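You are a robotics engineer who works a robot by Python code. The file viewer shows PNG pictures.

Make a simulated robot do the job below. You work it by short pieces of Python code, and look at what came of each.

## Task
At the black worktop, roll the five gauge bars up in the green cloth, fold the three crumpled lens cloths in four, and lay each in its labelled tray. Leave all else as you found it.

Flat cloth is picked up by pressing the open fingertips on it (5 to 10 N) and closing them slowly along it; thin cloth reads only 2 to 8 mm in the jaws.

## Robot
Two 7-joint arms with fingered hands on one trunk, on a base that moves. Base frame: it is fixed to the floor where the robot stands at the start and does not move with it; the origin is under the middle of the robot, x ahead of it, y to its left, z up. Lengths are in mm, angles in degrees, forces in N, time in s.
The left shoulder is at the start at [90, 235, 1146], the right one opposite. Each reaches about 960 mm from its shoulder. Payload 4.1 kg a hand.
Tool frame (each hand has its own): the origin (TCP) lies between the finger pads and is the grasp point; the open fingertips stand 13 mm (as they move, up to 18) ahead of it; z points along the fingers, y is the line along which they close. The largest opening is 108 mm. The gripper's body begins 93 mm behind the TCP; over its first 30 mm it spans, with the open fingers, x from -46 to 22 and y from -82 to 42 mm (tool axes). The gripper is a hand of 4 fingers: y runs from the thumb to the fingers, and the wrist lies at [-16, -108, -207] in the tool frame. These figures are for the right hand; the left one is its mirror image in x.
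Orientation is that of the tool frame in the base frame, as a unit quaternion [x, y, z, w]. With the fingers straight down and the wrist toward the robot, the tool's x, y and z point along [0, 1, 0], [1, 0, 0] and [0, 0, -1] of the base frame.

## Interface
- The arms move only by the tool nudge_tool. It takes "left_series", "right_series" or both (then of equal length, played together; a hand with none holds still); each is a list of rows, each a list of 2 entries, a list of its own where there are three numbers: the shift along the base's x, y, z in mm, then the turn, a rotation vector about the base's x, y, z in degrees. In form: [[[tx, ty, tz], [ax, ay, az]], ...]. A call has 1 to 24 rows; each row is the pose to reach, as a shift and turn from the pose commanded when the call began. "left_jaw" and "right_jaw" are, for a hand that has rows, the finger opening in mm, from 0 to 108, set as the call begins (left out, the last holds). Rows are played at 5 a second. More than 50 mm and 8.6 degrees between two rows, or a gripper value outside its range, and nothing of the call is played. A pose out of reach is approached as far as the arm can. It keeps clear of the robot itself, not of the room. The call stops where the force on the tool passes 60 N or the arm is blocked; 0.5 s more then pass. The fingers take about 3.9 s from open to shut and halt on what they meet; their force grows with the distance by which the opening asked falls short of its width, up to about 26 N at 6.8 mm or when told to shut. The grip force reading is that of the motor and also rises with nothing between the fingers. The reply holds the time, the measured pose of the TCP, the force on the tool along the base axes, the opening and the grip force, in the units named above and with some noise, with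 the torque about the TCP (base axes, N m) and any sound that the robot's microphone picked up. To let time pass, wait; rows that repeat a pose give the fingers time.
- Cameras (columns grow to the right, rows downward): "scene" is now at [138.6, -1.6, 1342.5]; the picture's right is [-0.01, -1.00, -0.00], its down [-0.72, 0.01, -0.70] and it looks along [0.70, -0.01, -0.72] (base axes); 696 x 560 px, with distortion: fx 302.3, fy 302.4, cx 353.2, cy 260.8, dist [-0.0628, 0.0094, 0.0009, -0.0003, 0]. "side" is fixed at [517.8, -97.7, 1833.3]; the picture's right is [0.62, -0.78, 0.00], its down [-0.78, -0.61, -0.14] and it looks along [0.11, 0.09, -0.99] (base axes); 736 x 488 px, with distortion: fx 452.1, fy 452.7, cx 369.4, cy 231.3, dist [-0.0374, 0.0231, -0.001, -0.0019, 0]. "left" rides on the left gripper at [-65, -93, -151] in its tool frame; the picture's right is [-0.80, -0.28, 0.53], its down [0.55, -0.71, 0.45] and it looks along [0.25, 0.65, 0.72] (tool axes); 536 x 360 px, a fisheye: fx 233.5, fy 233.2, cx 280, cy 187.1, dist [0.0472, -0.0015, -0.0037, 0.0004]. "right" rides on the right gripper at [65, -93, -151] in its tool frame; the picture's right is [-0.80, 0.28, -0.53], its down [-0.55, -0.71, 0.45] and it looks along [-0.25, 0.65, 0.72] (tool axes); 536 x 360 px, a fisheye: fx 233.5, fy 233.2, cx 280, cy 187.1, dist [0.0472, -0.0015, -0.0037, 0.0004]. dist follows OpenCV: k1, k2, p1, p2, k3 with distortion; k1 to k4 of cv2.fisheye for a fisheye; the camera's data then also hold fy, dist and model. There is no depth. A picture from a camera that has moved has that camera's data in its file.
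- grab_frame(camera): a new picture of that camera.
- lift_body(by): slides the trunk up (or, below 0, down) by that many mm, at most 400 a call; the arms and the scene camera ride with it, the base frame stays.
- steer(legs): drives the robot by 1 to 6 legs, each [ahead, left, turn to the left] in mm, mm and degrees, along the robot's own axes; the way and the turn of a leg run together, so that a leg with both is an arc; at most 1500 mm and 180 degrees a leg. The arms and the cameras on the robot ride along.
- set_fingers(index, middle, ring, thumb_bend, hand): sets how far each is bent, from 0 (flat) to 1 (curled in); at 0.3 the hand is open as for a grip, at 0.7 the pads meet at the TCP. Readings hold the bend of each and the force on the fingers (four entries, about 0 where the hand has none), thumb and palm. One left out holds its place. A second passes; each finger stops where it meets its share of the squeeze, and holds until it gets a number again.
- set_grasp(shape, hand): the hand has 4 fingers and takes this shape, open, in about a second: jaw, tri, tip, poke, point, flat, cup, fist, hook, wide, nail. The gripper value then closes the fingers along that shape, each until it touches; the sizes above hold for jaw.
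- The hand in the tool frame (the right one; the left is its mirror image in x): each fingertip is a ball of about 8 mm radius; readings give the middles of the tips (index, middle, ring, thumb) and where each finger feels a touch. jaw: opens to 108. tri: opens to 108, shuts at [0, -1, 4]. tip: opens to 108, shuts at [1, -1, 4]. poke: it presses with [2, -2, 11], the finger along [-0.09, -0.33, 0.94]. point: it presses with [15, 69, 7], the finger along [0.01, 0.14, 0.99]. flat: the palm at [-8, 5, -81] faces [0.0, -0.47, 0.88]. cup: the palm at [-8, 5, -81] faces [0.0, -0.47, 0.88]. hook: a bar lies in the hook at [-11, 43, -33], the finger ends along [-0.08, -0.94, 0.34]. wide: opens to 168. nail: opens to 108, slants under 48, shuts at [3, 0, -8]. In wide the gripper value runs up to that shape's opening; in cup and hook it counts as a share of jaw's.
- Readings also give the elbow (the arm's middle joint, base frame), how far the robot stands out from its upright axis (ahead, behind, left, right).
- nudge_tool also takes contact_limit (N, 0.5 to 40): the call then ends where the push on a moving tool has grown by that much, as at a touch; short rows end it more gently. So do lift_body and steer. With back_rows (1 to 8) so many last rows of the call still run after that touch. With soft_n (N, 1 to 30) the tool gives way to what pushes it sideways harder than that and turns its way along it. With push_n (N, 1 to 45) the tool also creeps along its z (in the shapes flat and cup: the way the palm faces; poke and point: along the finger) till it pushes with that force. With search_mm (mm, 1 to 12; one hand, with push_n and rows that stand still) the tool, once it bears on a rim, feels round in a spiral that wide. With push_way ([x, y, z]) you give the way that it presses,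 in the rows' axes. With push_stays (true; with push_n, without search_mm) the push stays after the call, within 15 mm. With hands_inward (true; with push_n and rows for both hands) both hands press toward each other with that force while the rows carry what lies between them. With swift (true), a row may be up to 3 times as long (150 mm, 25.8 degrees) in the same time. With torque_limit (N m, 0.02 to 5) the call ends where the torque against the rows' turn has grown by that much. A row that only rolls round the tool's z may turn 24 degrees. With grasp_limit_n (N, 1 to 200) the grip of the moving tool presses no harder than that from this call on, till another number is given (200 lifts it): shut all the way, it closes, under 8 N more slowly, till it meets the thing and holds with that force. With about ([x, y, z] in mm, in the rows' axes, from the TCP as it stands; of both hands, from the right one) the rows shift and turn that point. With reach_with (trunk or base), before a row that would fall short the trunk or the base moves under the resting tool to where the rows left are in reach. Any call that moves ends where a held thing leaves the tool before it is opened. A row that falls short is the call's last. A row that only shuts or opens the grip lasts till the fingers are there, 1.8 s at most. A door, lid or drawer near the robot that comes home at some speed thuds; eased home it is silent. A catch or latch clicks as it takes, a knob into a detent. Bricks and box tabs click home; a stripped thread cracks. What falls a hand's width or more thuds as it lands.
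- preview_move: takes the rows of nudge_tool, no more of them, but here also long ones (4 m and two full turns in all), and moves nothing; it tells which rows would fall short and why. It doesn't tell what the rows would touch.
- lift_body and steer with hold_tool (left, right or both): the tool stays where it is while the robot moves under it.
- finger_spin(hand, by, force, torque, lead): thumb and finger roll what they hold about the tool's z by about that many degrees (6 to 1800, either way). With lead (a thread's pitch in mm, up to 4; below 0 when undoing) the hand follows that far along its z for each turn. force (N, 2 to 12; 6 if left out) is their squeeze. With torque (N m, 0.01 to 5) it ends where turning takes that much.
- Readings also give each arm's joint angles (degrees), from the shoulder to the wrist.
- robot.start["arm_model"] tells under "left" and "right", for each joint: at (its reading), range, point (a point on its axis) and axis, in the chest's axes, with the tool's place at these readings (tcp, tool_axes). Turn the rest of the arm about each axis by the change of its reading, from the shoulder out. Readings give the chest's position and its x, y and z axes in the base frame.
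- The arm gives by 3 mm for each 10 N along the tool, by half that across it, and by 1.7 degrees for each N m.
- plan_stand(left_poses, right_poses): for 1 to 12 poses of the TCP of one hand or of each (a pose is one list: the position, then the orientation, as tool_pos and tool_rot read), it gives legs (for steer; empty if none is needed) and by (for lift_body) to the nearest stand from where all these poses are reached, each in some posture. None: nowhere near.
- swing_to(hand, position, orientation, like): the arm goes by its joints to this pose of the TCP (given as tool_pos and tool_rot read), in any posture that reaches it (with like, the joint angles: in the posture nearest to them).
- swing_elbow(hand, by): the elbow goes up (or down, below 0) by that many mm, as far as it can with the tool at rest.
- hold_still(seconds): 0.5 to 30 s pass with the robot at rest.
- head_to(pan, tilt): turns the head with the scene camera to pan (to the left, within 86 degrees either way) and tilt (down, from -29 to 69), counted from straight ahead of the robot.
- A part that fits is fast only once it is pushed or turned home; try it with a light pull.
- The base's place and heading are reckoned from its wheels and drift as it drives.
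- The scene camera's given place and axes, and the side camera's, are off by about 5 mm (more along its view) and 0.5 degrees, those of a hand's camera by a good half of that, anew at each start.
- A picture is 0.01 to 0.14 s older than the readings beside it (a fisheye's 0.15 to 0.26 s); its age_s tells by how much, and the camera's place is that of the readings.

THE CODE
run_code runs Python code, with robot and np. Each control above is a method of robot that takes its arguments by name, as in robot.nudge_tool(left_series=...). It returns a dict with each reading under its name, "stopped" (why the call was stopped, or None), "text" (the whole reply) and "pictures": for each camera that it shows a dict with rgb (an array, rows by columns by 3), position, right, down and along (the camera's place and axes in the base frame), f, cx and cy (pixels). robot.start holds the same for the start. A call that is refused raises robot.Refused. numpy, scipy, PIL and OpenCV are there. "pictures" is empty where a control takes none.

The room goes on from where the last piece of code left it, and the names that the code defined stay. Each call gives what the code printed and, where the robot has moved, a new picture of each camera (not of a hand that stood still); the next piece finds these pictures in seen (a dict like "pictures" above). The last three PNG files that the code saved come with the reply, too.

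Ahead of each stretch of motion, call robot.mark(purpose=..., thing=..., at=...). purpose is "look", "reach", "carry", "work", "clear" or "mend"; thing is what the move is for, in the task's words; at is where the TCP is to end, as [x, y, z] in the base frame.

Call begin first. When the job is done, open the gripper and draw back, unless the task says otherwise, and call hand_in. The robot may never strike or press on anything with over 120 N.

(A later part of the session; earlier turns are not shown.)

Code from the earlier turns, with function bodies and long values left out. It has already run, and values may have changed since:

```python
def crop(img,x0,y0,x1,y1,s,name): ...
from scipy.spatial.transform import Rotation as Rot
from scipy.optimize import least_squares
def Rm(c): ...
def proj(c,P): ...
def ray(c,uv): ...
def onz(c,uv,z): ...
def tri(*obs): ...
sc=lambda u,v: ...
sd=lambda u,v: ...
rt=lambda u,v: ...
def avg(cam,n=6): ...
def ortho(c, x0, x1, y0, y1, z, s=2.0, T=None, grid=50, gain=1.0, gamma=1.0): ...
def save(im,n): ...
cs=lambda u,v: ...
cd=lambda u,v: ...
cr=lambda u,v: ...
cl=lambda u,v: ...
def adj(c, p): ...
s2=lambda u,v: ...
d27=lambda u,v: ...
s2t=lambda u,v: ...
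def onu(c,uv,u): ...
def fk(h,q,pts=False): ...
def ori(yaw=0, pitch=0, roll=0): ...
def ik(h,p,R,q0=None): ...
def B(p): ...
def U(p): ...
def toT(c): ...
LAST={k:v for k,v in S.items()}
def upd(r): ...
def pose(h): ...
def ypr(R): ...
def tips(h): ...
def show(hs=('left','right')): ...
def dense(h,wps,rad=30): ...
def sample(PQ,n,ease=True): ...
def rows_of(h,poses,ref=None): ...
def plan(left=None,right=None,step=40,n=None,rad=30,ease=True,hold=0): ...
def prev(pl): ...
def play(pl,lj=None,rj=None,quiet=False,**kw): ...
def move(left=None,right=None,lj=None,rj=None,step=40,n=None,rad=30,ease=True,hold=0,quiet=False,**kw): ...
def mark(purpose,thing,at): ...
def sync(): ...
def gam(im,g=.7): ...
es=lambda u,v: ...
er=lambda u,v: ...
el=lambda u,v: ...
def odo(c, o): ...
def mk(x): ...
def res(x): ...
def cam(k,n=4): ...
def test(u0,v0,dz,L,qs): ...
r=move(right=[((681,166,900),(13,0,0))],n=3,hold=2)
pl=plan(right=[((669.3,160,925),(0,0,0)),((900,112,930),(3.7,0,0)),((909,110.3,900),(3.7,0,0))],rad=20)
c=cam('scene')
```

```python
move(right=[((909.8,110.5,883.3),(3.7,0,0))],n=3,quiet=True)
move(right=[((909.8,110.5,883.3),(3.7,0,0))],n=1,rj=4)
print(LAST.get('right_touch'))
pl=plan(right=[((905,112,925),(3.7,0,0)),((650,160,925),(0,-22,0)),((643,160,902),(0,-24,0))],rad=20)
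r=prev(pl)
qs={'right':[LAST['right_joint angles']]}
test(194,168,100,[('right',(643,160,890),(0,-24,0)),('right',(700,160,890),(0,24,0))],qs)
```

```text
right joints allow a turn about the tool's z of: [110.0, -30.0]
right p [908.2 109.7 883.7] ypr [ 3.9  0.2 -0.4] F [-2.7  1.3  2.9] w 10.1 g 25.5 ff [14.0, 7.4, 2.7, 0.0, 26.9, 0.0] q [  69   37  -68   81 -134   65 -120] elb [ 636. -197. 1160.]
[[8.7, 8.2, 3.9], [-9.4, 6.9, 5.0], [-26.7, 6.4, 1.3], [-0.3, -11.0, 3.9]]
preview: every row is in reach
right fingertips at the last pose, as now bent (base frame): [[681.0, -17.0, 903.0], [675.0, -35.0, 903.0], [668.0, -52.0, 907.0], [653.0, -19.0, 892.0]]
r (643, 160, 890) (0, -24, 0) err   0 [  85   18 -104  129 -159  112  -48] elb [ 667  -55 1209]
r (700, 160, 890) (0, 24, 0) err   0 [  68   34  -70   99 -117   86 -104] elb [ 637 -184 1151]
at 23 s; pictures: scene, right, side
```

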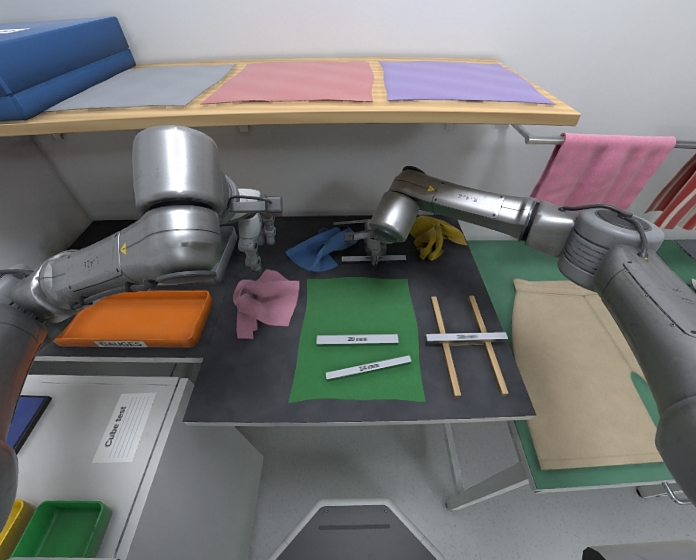

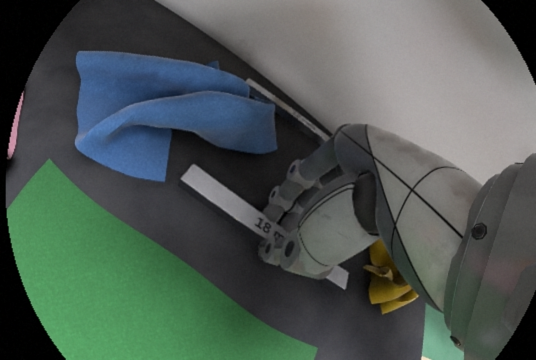

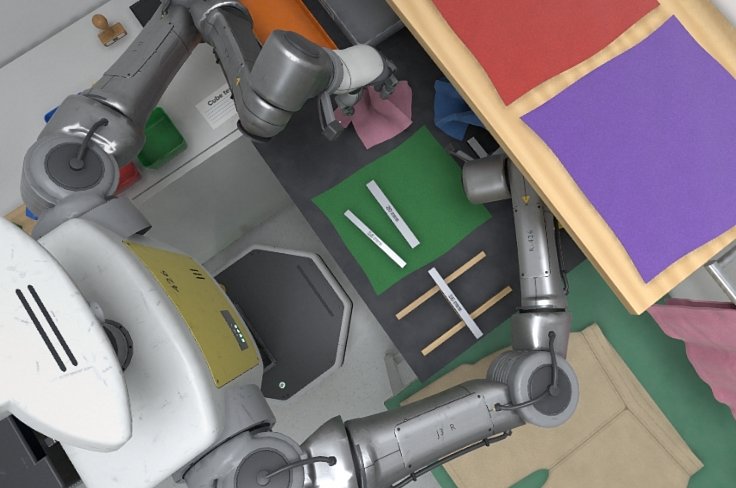

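```python
mark('carry','18 mm gauge bar',(643,160,890))
play(pl)
print(LAST.get('right_touch'),tips('right'))
c=cam('right'); save(ortho(c,600,720,60,280,881.5,5,grid=10),'a.png')
crop(c['rgb'],120,120,380,330,4,'b.png')
```

```text
right joints allow a turn about the tool's z of: [0.0, -30.0]
right p [642.4 160.  901.3] ypr [  0.3 -23.9  -0.3] F [-0.5  1.  -0.5] w 9.9 g 23.2 ff [12.4, 6.8, 2.6, 0.0, 22.3, 0.0] q [  81   21  -99  132 -162  116  -55] elb [ 665.  -79. 1187.]
[[9.1, 9.0, 3.5], [-9.5, 7.7, 4.3], [-27.6, 6.1, 0.6], [-0.3, -9.7, 3.7]] [[655.8 168.7 903.5]
 [654.5 150.8 903.3]
 [653.7 132.2 906.3]
 [628.7 160.1 892.4]]
at 26 s; pictures: scene, right, side, a.png, b.png
```

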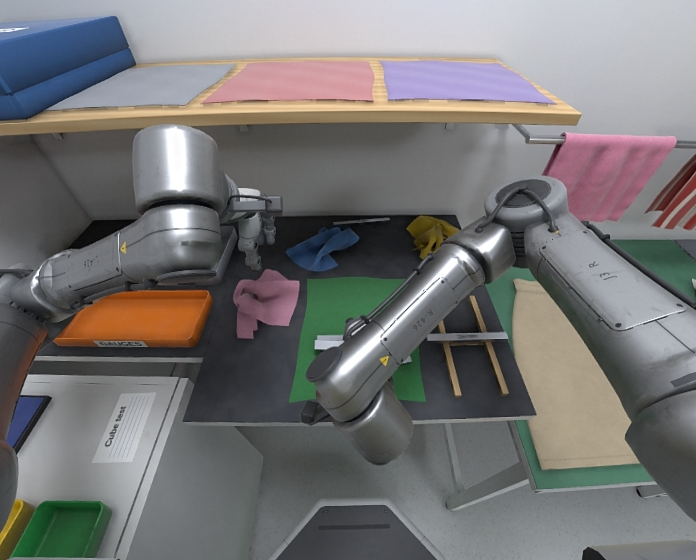

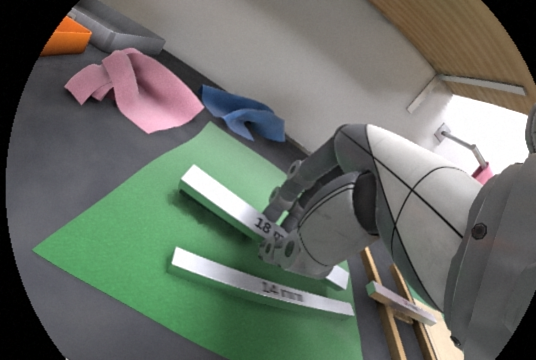

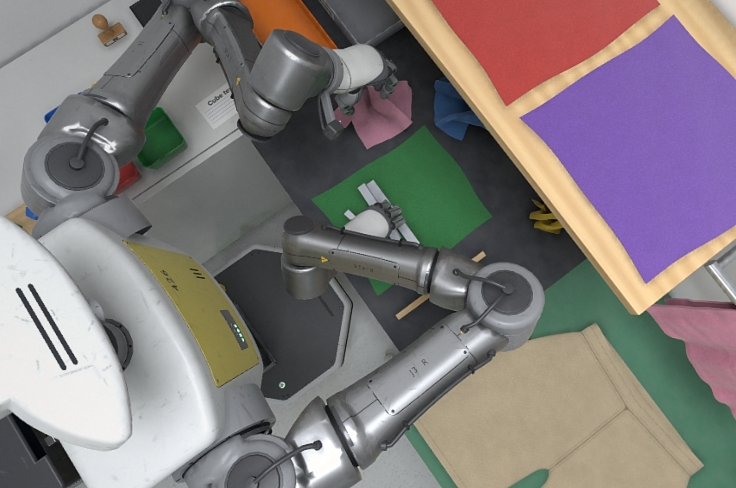

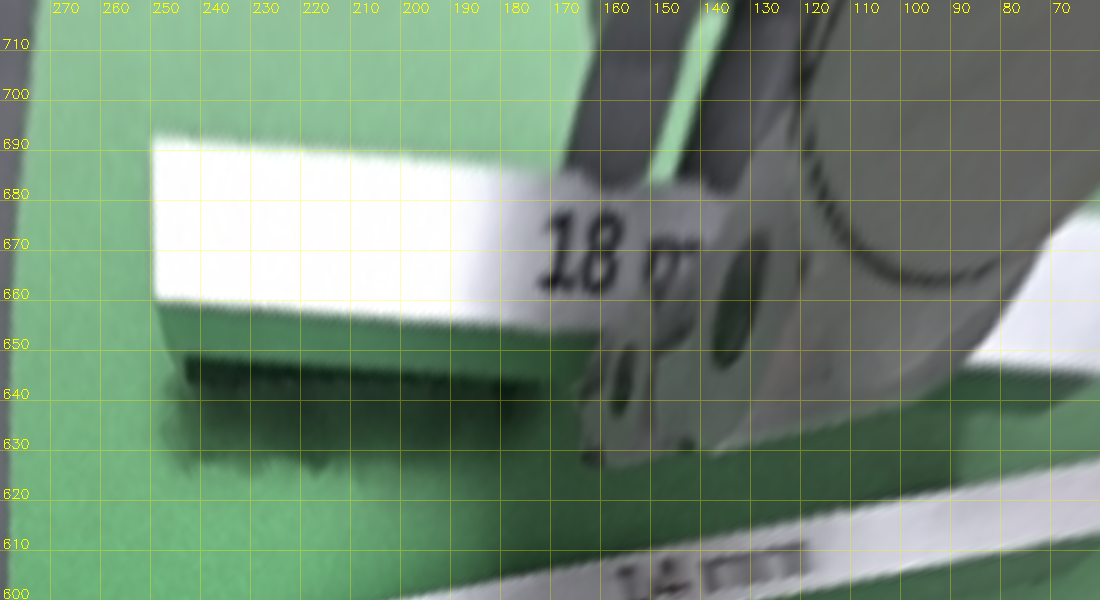

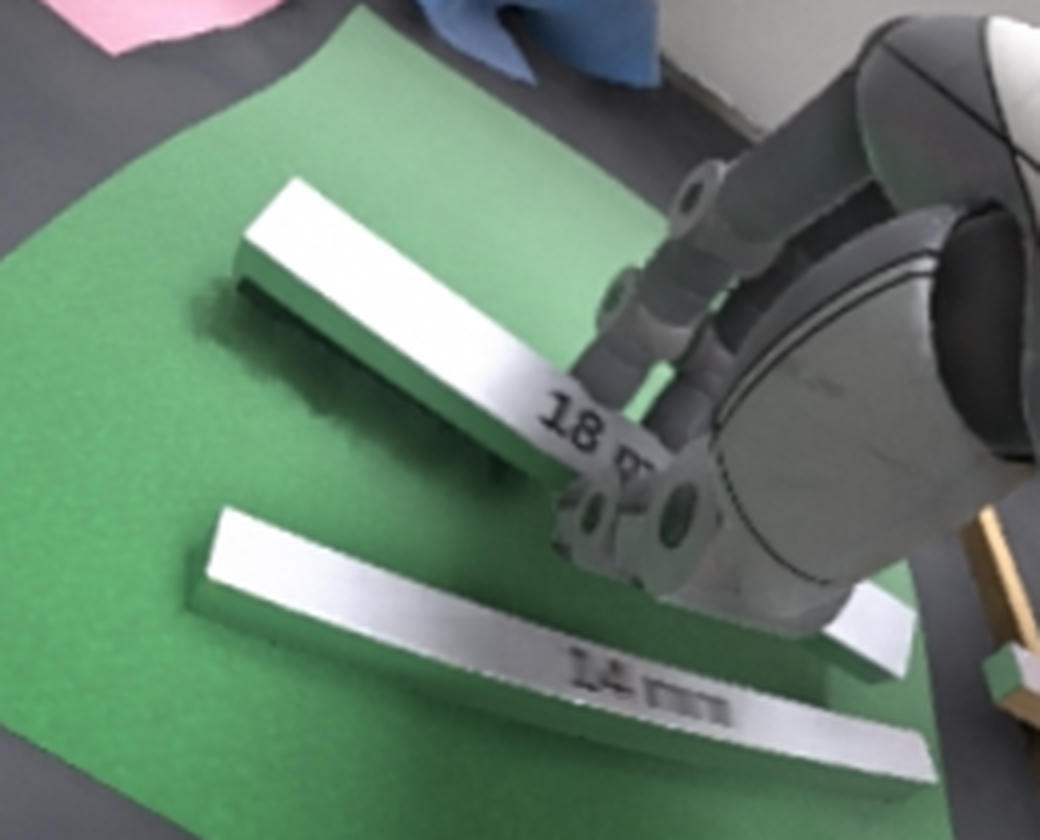

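```python
Rp=ori(0,-24,0)@Rot.from_euler('z',-3.3,degrees=True).as_matrix()
move(right=[((642.5,160,890),Rp)],n=4)
mark('clear','18 mm gauge bar',(640,150,930))
move(right=[((642.5,160,890),Rp)],n=1,rj=22,hold=1,quiet=True)
mark('reach','16 mm gauge bar',(663,-67.5,896))
pl=plan(right=[((638,160,935),Rp),((660,-55,950),(0,0,0)),((663,-67.5,935),(0,0,0)),((663,-67.5,912),(0,0,0))],rad=15)
play({'right':pl['right'][:3]},quiet=True); play({'right':pl['right'][3:]},rj=34)
c=cam('right'); save(ortho(c,600,720,-170,260,892,3.2,grid=10),'a.png')
c=cam('side'); save(ortho(c,520,760,0,320,881.5,4,grid=20),'b.png')
```

```text
right joints allow a turn about the tool's z of: [310.0, -30.0]
right p [641.4 160.  890.1] ypr [  3.7 -23.8  -1.9] F [0.2 1.8 2.4] w 9.7 g 23.5 ff [14.2, 7.5, 3.7, 0.0, 28.1, 0.1] q [  86   18 -106  131 -159  112  -49] elb [ 668.  -52. 1215.]
right joints allow a turn about the tool's z of: [300.0, -80.0]
right p [663.  -67.8 911.8] ypr [ 0.2  0.1 -0.3] F [ 0.2  1.4 -0.6] w 32.8 g 0.2 ff [0.1, 0.0, 0.0, 0.0, 0.0, 0.0] q [ 100   66 -121  136 -147   60  -66] elb [ 560. -311. 1365.]
at 32 s; pictures: scene, right, side, a.png, b.png
```

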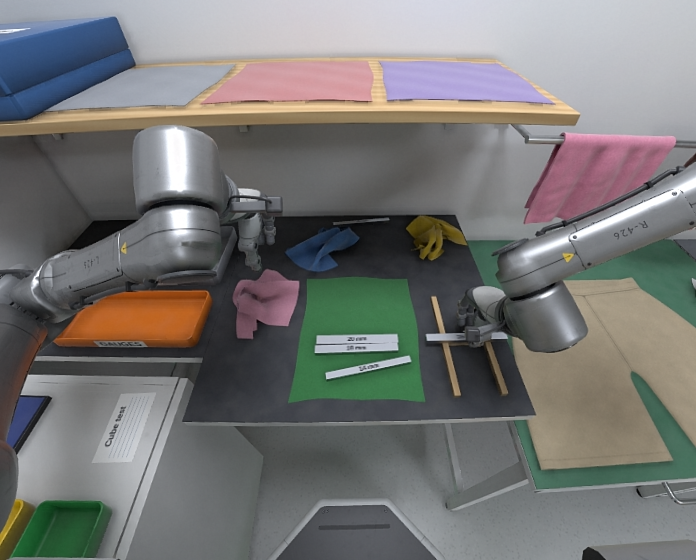

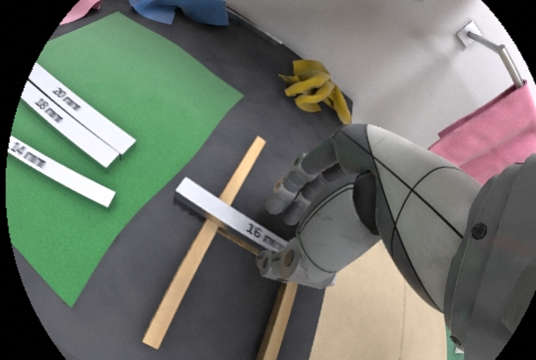

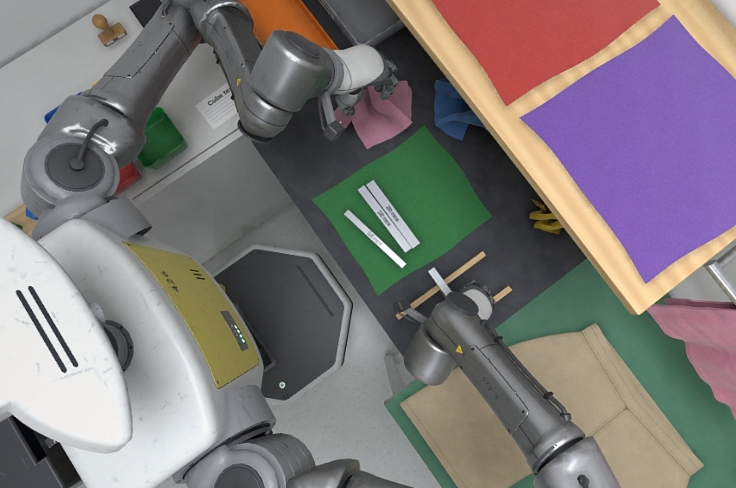

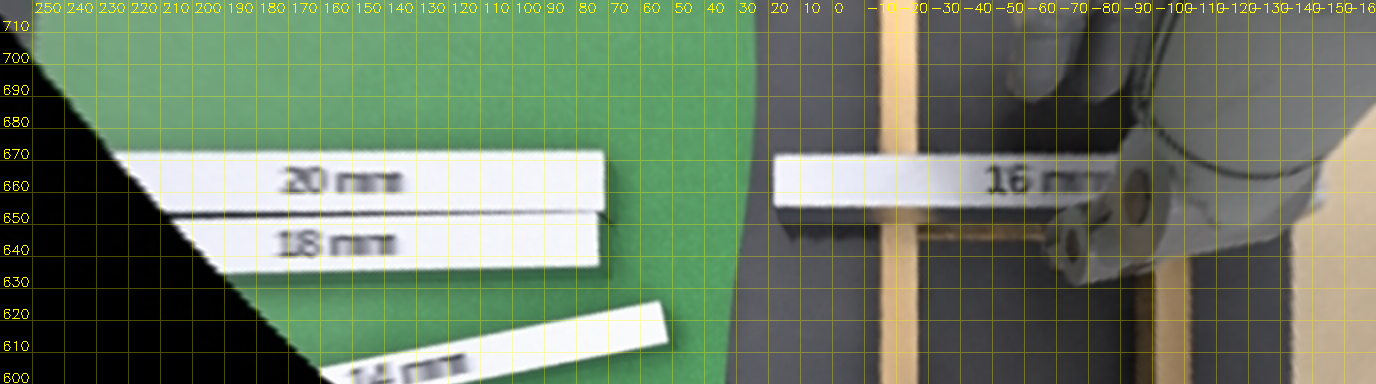

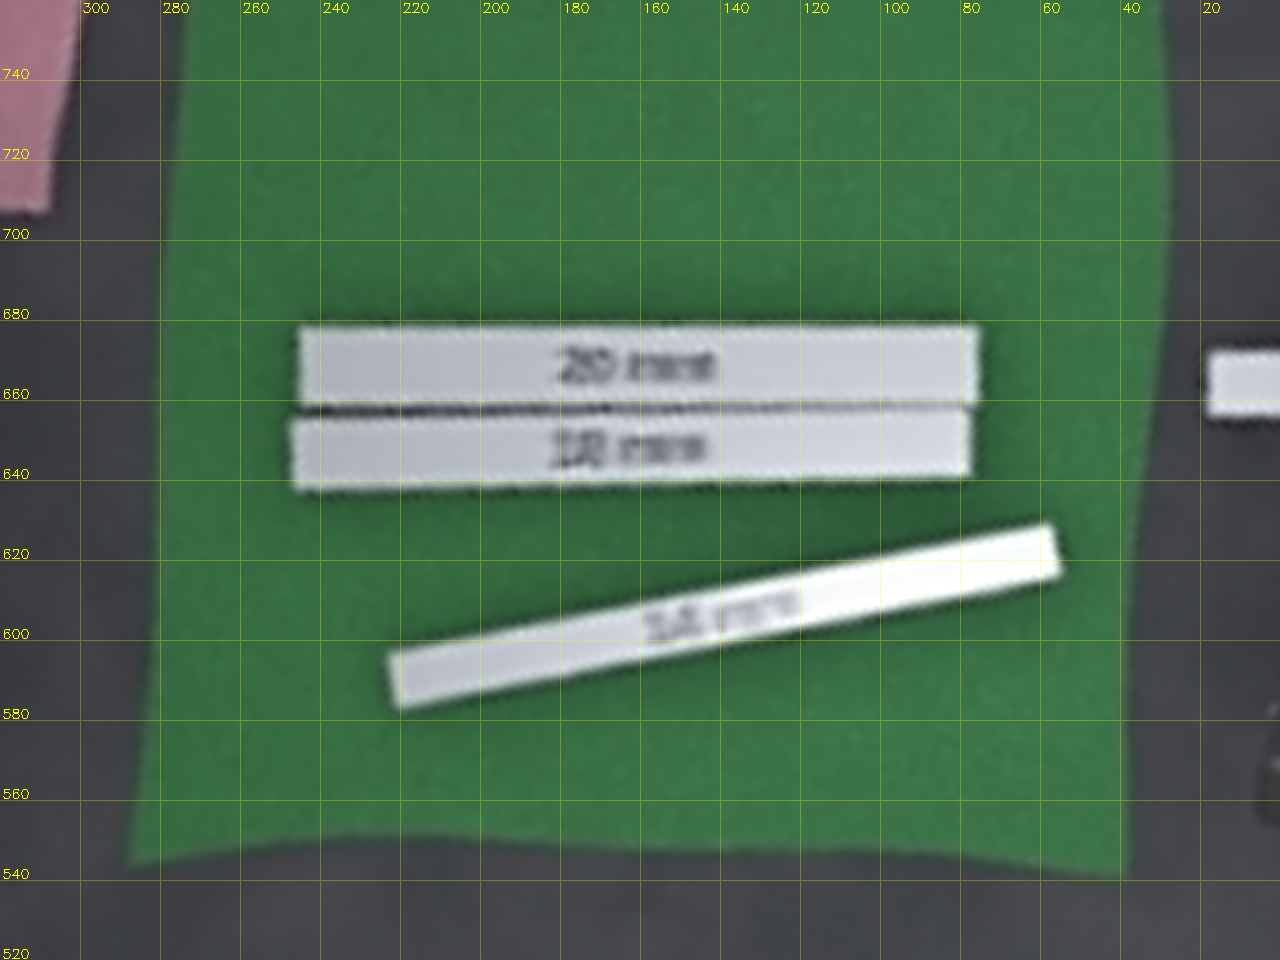

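```python
move(right=[((664,-67.5,895.3),(0,0,0))],n=3,quiet=True)
move(right=[((664,-67.5,895.3),(0,0,0))],n=1,rj=2)
print(LAST.get('right_touch'))
mark('carry','16 mm gauge bar',(669,160,895))
pl=plan(right=[((664,-65,935),(0,0,0)),((669,155,930),(0,0,0)),((669.5,160,905),(0,0,0))],rad=18)
play(pl)
print(LAST.get('right_touch'))
c=cam('right'); p,R=pose('right'); save(ortho(c,620,720,60,280,p[2]-3.3,5,grid=10),'a.png')
```

```text
right joints allow a turn about the tool's z of: [300.0, -90.0]
right p [663.6 -67.6 894.9] ypr [ 0.2  0.1 -0.3] F [1.  0.6 0.9] w 10.4 g 25.7 ff [14.5, 7.4, 3.4, 0.0, 25.5, 0.0] q [  97   64 -120  135 -149   61  -65] elb [ 567. -309. 1350.]
[[7.8, 8.1, 5.2], [-10.3, 6.5, 3.7], [-26.9, 4.4, 1.1], [0.1, -9.2, 3.3]]
right joints allow a turn about the tool's z of: [100.0, -160.0]
right p [669.4 159.8 904.7] ypr [ 0.2  0.2 -0.3] F [0.8 1.6 1.3] w 7.8 g 26.1 ff [14.8, 7.7, 4.6, 0.0, 23.8, 0.1] q [ 100   29 -105  120 -130   75  -56] elb [ 664.  -91. 1325.]
[[7.4, 7.7, 3.9], [-10.3, 6.1, 3.6], [-25.7, 4.7, 4.3], [0.4, -10.4, 3.1]]
at 38 s; pictures: scene, right, side, a.png
```

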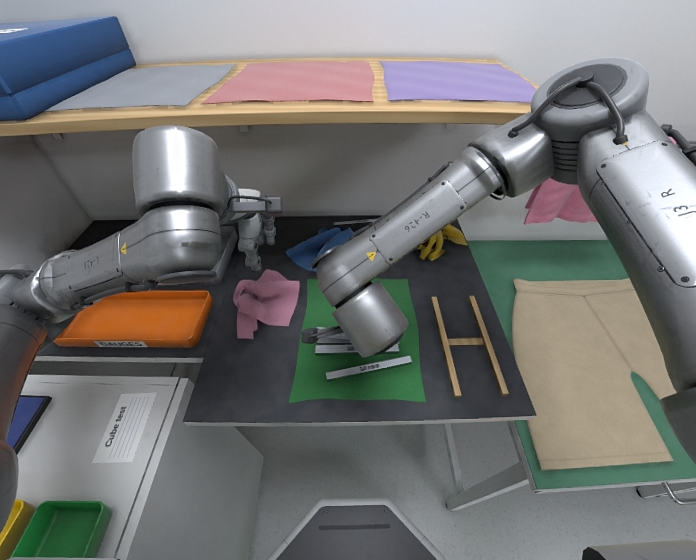

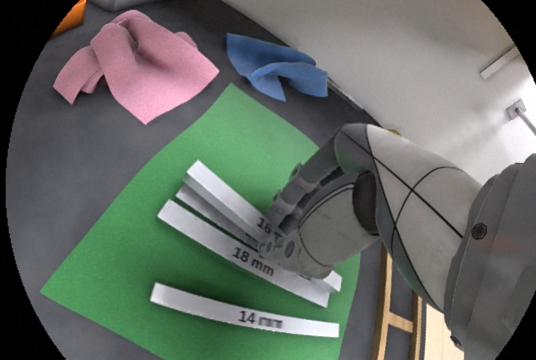

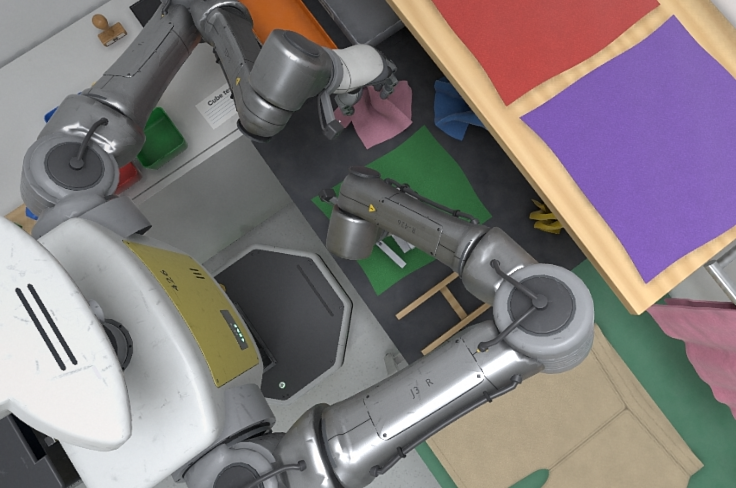

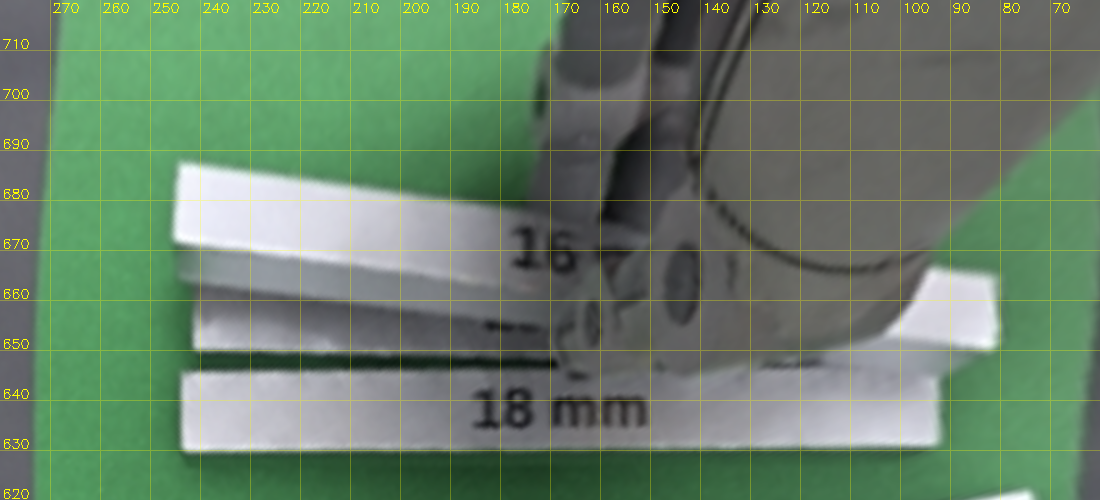

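```python
def barfit(c,pts,zpl,w,x0):
    # pts: LF,LN,RF,RN as (u,v) in the top view at zpl
    uv=proj(c,np.array([[a,b,zpl] for a,b in pts]))
    M=np.array([[w/2,85,0],[-w/2,85,0],[w/2,-85,0],[-w/2,-85,0]])
    def f(x): return np.r_[(proj(c,Rot.from_euler('ZXY',x[3:],degrees=True).apply(M)+x[:3])-uv).ravel(),x[5]*.05]
    s=least_squares(f,np.r_[x0,0,0,0]); print('centre',s.x[:3],'yaw,roll,pitch',s.x[3:],'res',np.abs(s.fun).max()); return s.x
bx=barfit(c,[(687.6,244.2),(671.8,245.4),(665,80.5),(650,80.6)],p[2]-3.3,16,p)
crop(c['rgb'],130,130,370,340,5,'a.png')
```

```text
centre [667.5 159.3 902.4] yaw,roll,pitch [-4.5  4.8  4.1] res 0.2049570181179995
at 38 s; pictures: a.png
```

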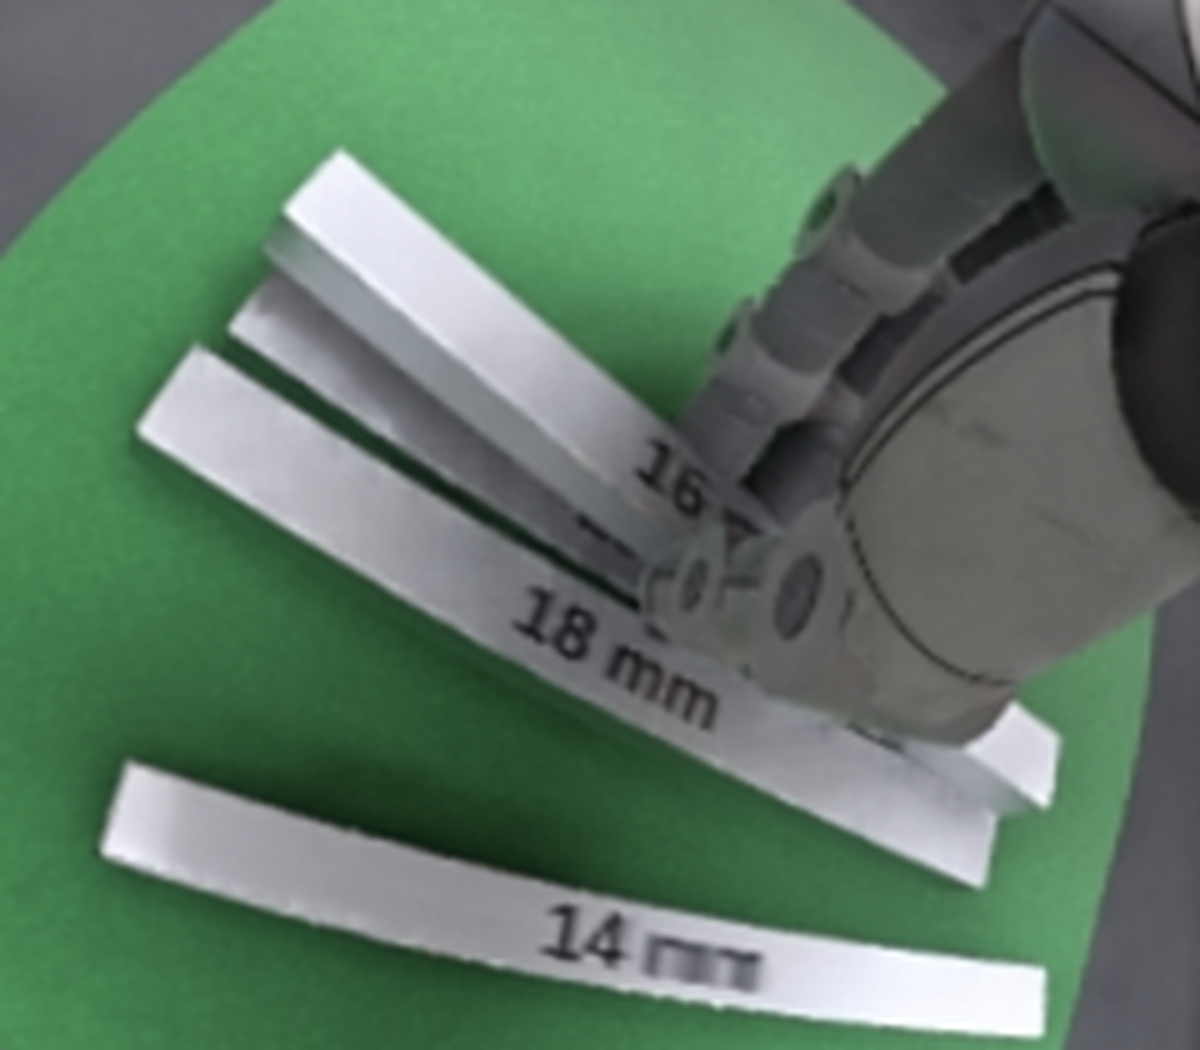

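```python
Rp=ori(4.5,0,-4.3)
move(right=[((670.7,160.5,894.2),Rp)],n=4)
mark('clear','16 mm gauge bar',(668,160,915))
move(right=[((670.7,160.5,894.2),Rp)],n=1,rj=26,quiet=True)
mark('reach','14 mm gauge bar',(606.5,138,884.5))
pl=plan(right=[((670,160,922),Rp),((610,140,922),(11.3,0,0)),((606.8,138,884.6),(11.3,0,0))],rad=12,step=25)
prev(pl); play(pl)
c=cam('right'); save(ortho(c,560,720,40,280,881.5,5,grid=10),'a.png')
```

```text
right joints allow a turn about the tool's z of: [60.0, -150.0]
right p [670.1 160.3 896.6] ypr [ 4.5  0.2 -4.9] F [-0.8  1.7  6.3] w 8.0 g 26.0 ff [15.3, 8.1, 7.4, 0.0, 26.1, 0.1] q [ 100   27 -107  118 -130   75  -60] elb [ 665.  -75. 1326.]
preview: every row is in reach
right fingertips at the last pose, as now bent (base frame): [[646.0, -27.0, 879.0], [645.0, -44.0, 879.0], [643.0, -62.0, 884.0], [604.0, -33.0, 881.0]]
right joints allow a turn about the tool's z of: [290.0, -160.0]
right p [605.4 137.7 885.5] ypr [11.4 -0.1 -0.6] F [-0.5  1.9  3.1] w 24.4 g 0.0 ff [0.0, 3.9, 0.1, 0.0, 0.1, 0.1] q [  97   29 -108  132 -141   79  -53] elb [ 667.  -96. 1304.]
at 44 s; pictures: scene, right, side, a.png
```

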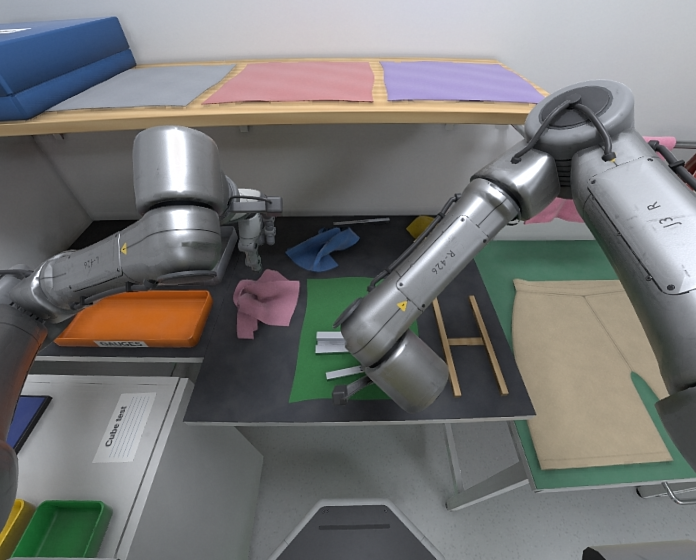

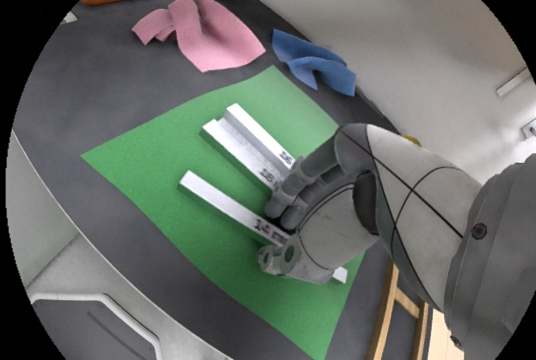

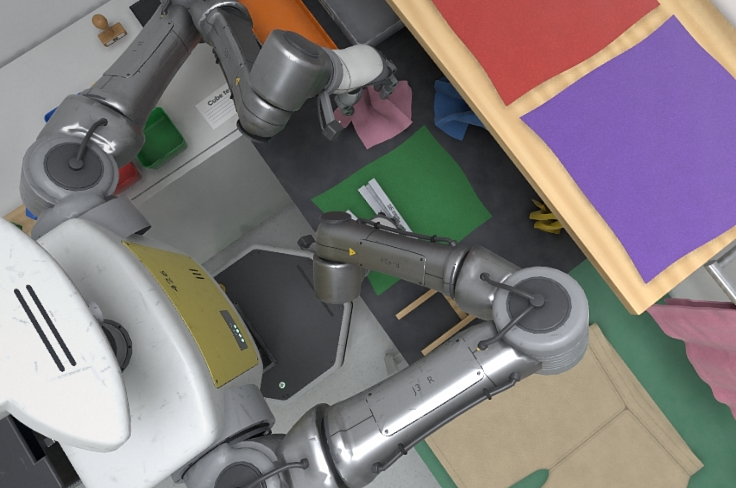

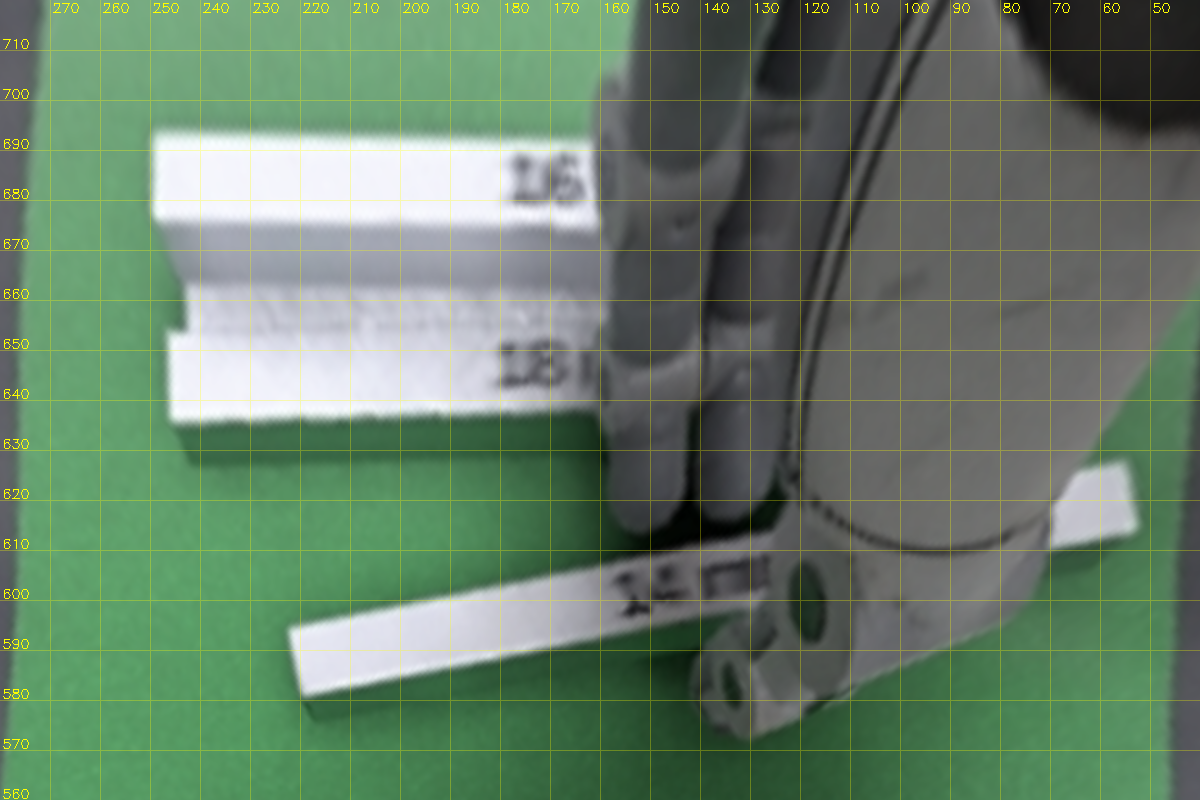

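```python
move(right=[((605.8,138,885),(11.3,0,0))],n=1,rj=0)
print(LAST.get('right_touch'))
mark('carry','14 mm gauge bar',(646,160,899))
pl=plan(right=[((603,139,918),(11,0,0)),((640,158,922),(3,-20,0)),((645,160,910),(3,-22,0))],rad=10,step=30)
prev(pl); play(pl)
print(LAST.get('right_touch'))
c=cam('right'); p,R=pose('right'); save(ortho(c,600,720,50,280,p[2]-3.3,5,grid=10),'a.png')
```

```text
right joints allow a turn about the tool's z of: [290.0, -160.0]
right p [605.2 137.3 884.9] ypr [11.3 -0.  -0.5] F [1.1 0.9 1.6] w 7.1 g 1.3 ff [1.9, 0.8, 0.1, 0.0, 2.1, 0.1] q [  96   29 -108  132 -141   79  -53] elb [ 667.  -96. 1303.]
[[8.2, 6.4, 4.8], [-9.3, 5.4, 5.1], None, [-0.7, -8.1, 3.7]]
preview: every row is in reach
right fingertips at the last pose, as now bent (base frame): [[683.0, -17.0, 909.0], [678.0, -36.0, 910.0], [673.0, -52.0, 915.0], [655.0, -20.0, 900.0]]
right joints allow a turn about the tool's z of: [310.0, -30.0]
right p [644.3 159.5 910. ] ypr [  3.4 -21.8  -0.6] F [-0.5  1.7  0.7] w 3.9 g 26.2 ff [15.4, 7.8, 4.4, 0.0, 27.2, 0.0] q [ 100   14 -112  131 -148  102  -35] elb [ 664.   -0. 1297.]
[[10.5, 4.4, 4.7], [-10.1, 4.3, 4.8], [-31.1, 5.7, 8.9], [-0.1, -9.2, 4.2]]
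at 47 s; pictures: scene, right, side, a.png
```

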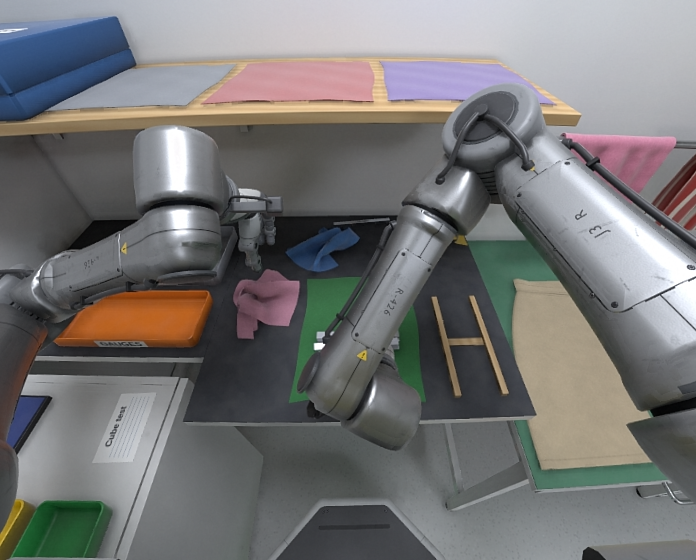

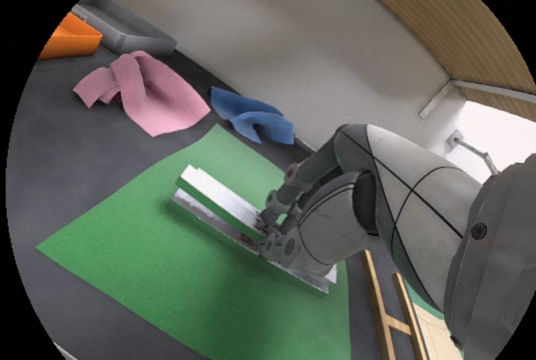

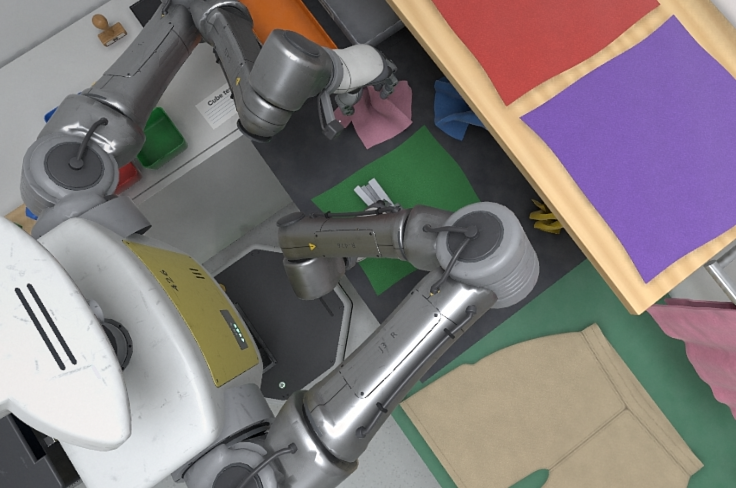

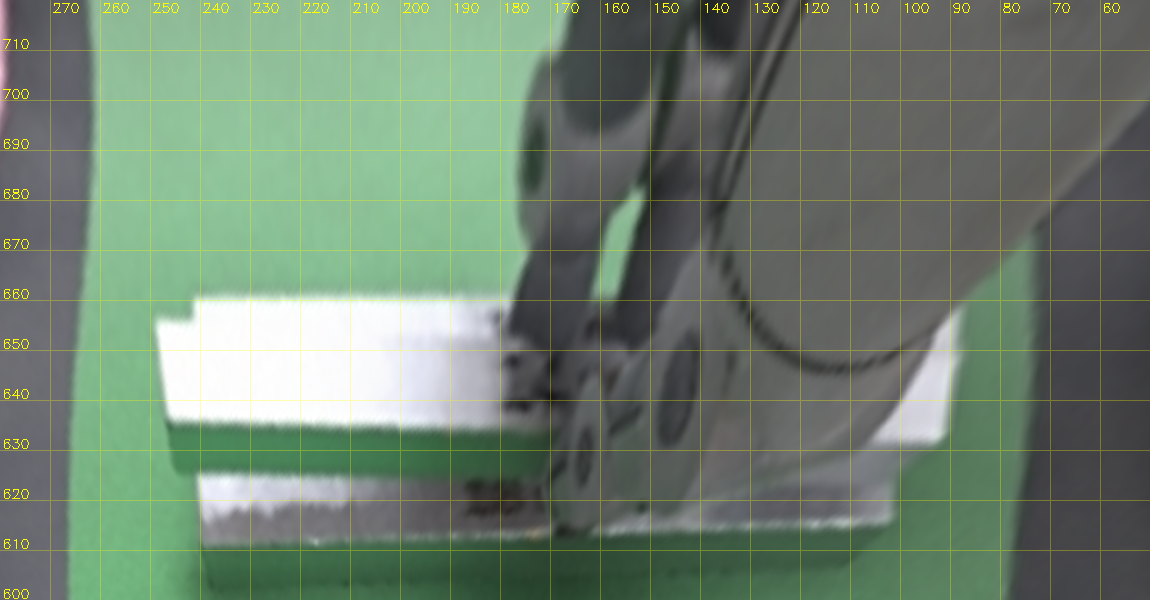

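```python
bx=barfit(c,[(656.3,249),(635.8,246.8),(650,88),(631.7,91.5)],p[2]-3.3,14,p)
print(p,tips('right'))
crop(c['rgb'],140,140,360,320,6,'a.png')
c2=cam('side'); save(ortho(c2,600,720,150,280,892,8,grid=10),'b.png')
```

```text
centre [644.5 161.7 905.6] yaw,roll,pitch [  6.6   6.1 -16.6] res 0.8288517427549436
[644.3 159.5 910. ] [[654.2 169.8 908.4]
 [655.5 149.6 910. ]
 [652.8 132.9 911.4]
 [632.4 158.9 902.2]]
at 47 s; pictures: a.png, b.png
```

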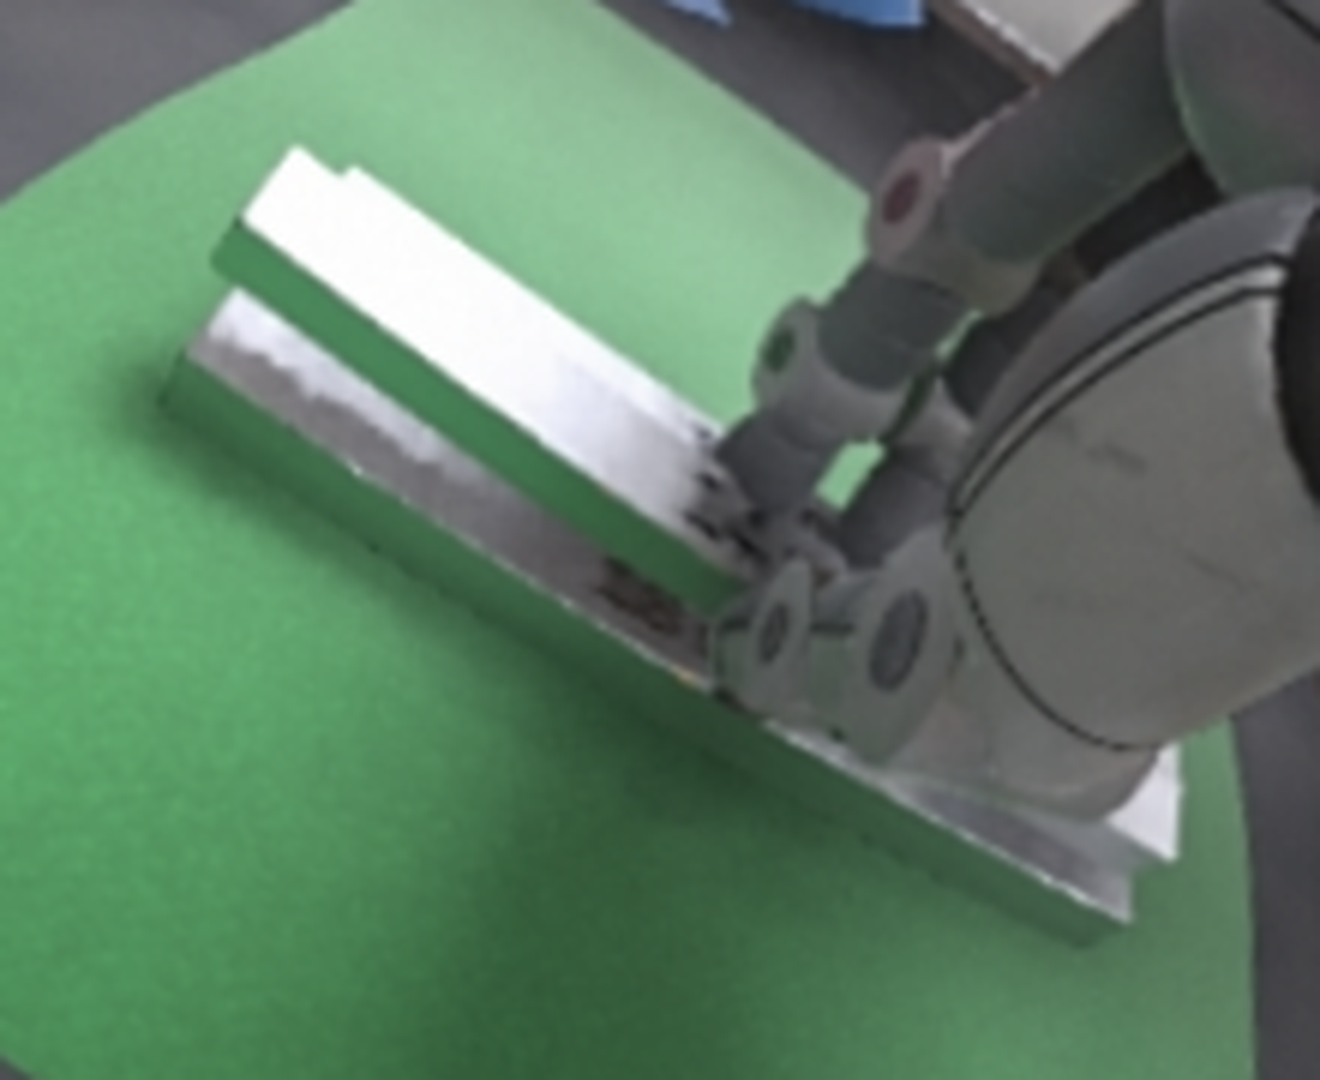

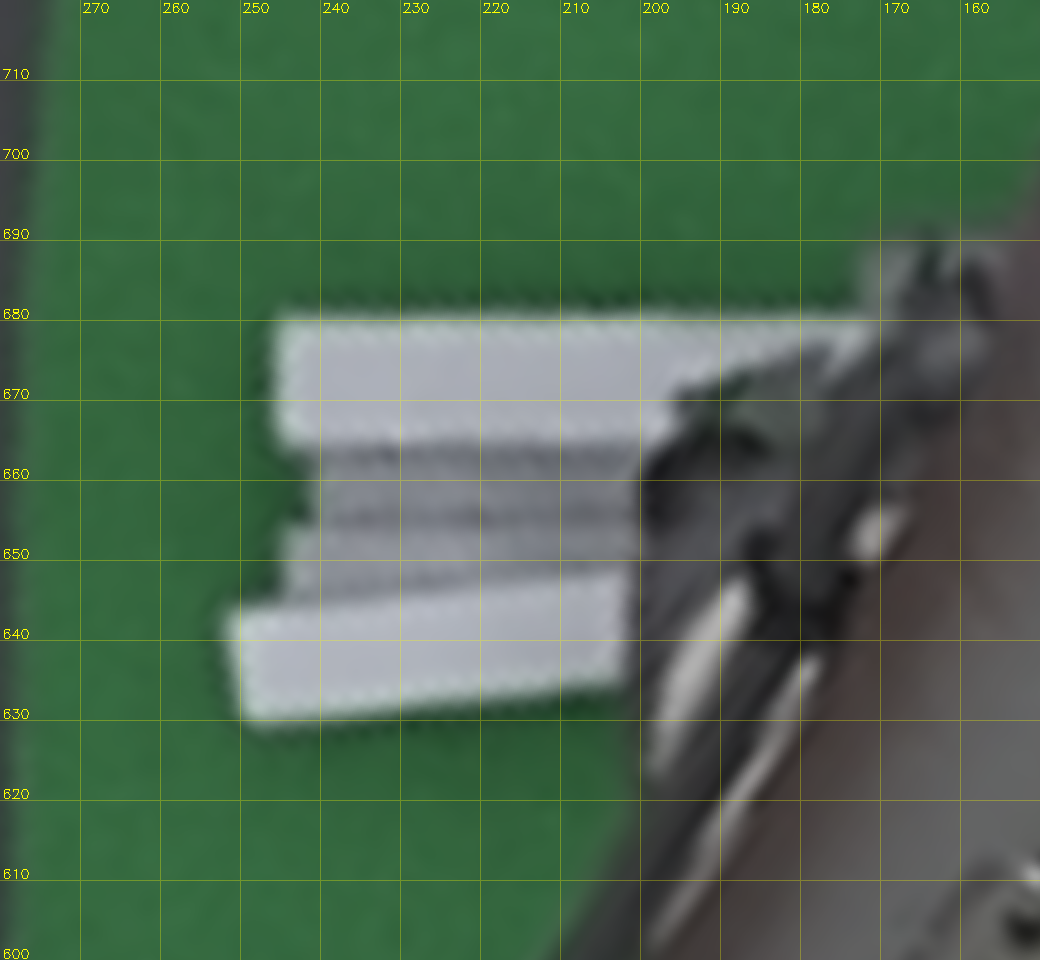

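```python
Rp=Rot.from_euler('ZX',[6.3,5.8],degrees=True).inv().as_matrix()@pose('right')[1]; print(ypr(Rp))
move(right=[((650,159,901),Rp)],n=5)
mark('clear','14 mm gauge bar',(690,150,945))
move(right=[((650,159,901),Rp)],n=1,rj=18,hold=1,quiet=True)
move(right=[((645,159,930),Rp),((700,140,945),(3,-5,0))],rad=12)
c=cam('right'); save(ortho(c,600,720,50,280,892.5,5,grid=10),'a.png')
c2=cam('scene'); save(ortho(c2,960,1140,0,300,880,4,grid=20,gamma=.6),'b.png')
save(ortho(c,960,1140,0,300,880,4,grid=20,gamma=.6),'c.png')
```

```text
[ -0.5 -22.   -6.9]
right joints allow a turn about the tool's z of: [90.0, -140.0]
right p [649.1 158.2 902.5] ypr [ -0.4 -22.1  -7.2] F [0.3 0.7 3.6] w 3.8 g 26.3 ff [19.5, 8.9, 2.3, 0.0, 19.1, 0.1] q [ 102    9 -113  124 -138  104  -35] elb [ 656.   35. 1296.]
right joints allow a turn about the tool's z of: [280.0, -160.0]
right p [699.7 139.8 945.4] ypr [ 3.1 -5.1 -0.4] F [-0.8  0.8 -0.3] w 19.5 g 0.1 ff [0.0, 0.1, 0.0, 0.0, 0.1, 0.0] q [ 108   33 -110  123 -132   70  -55] elb [ 648. -101. 1384.]
at 52 s; pictures: scene, right, side, a.png, b.png, c.png
```

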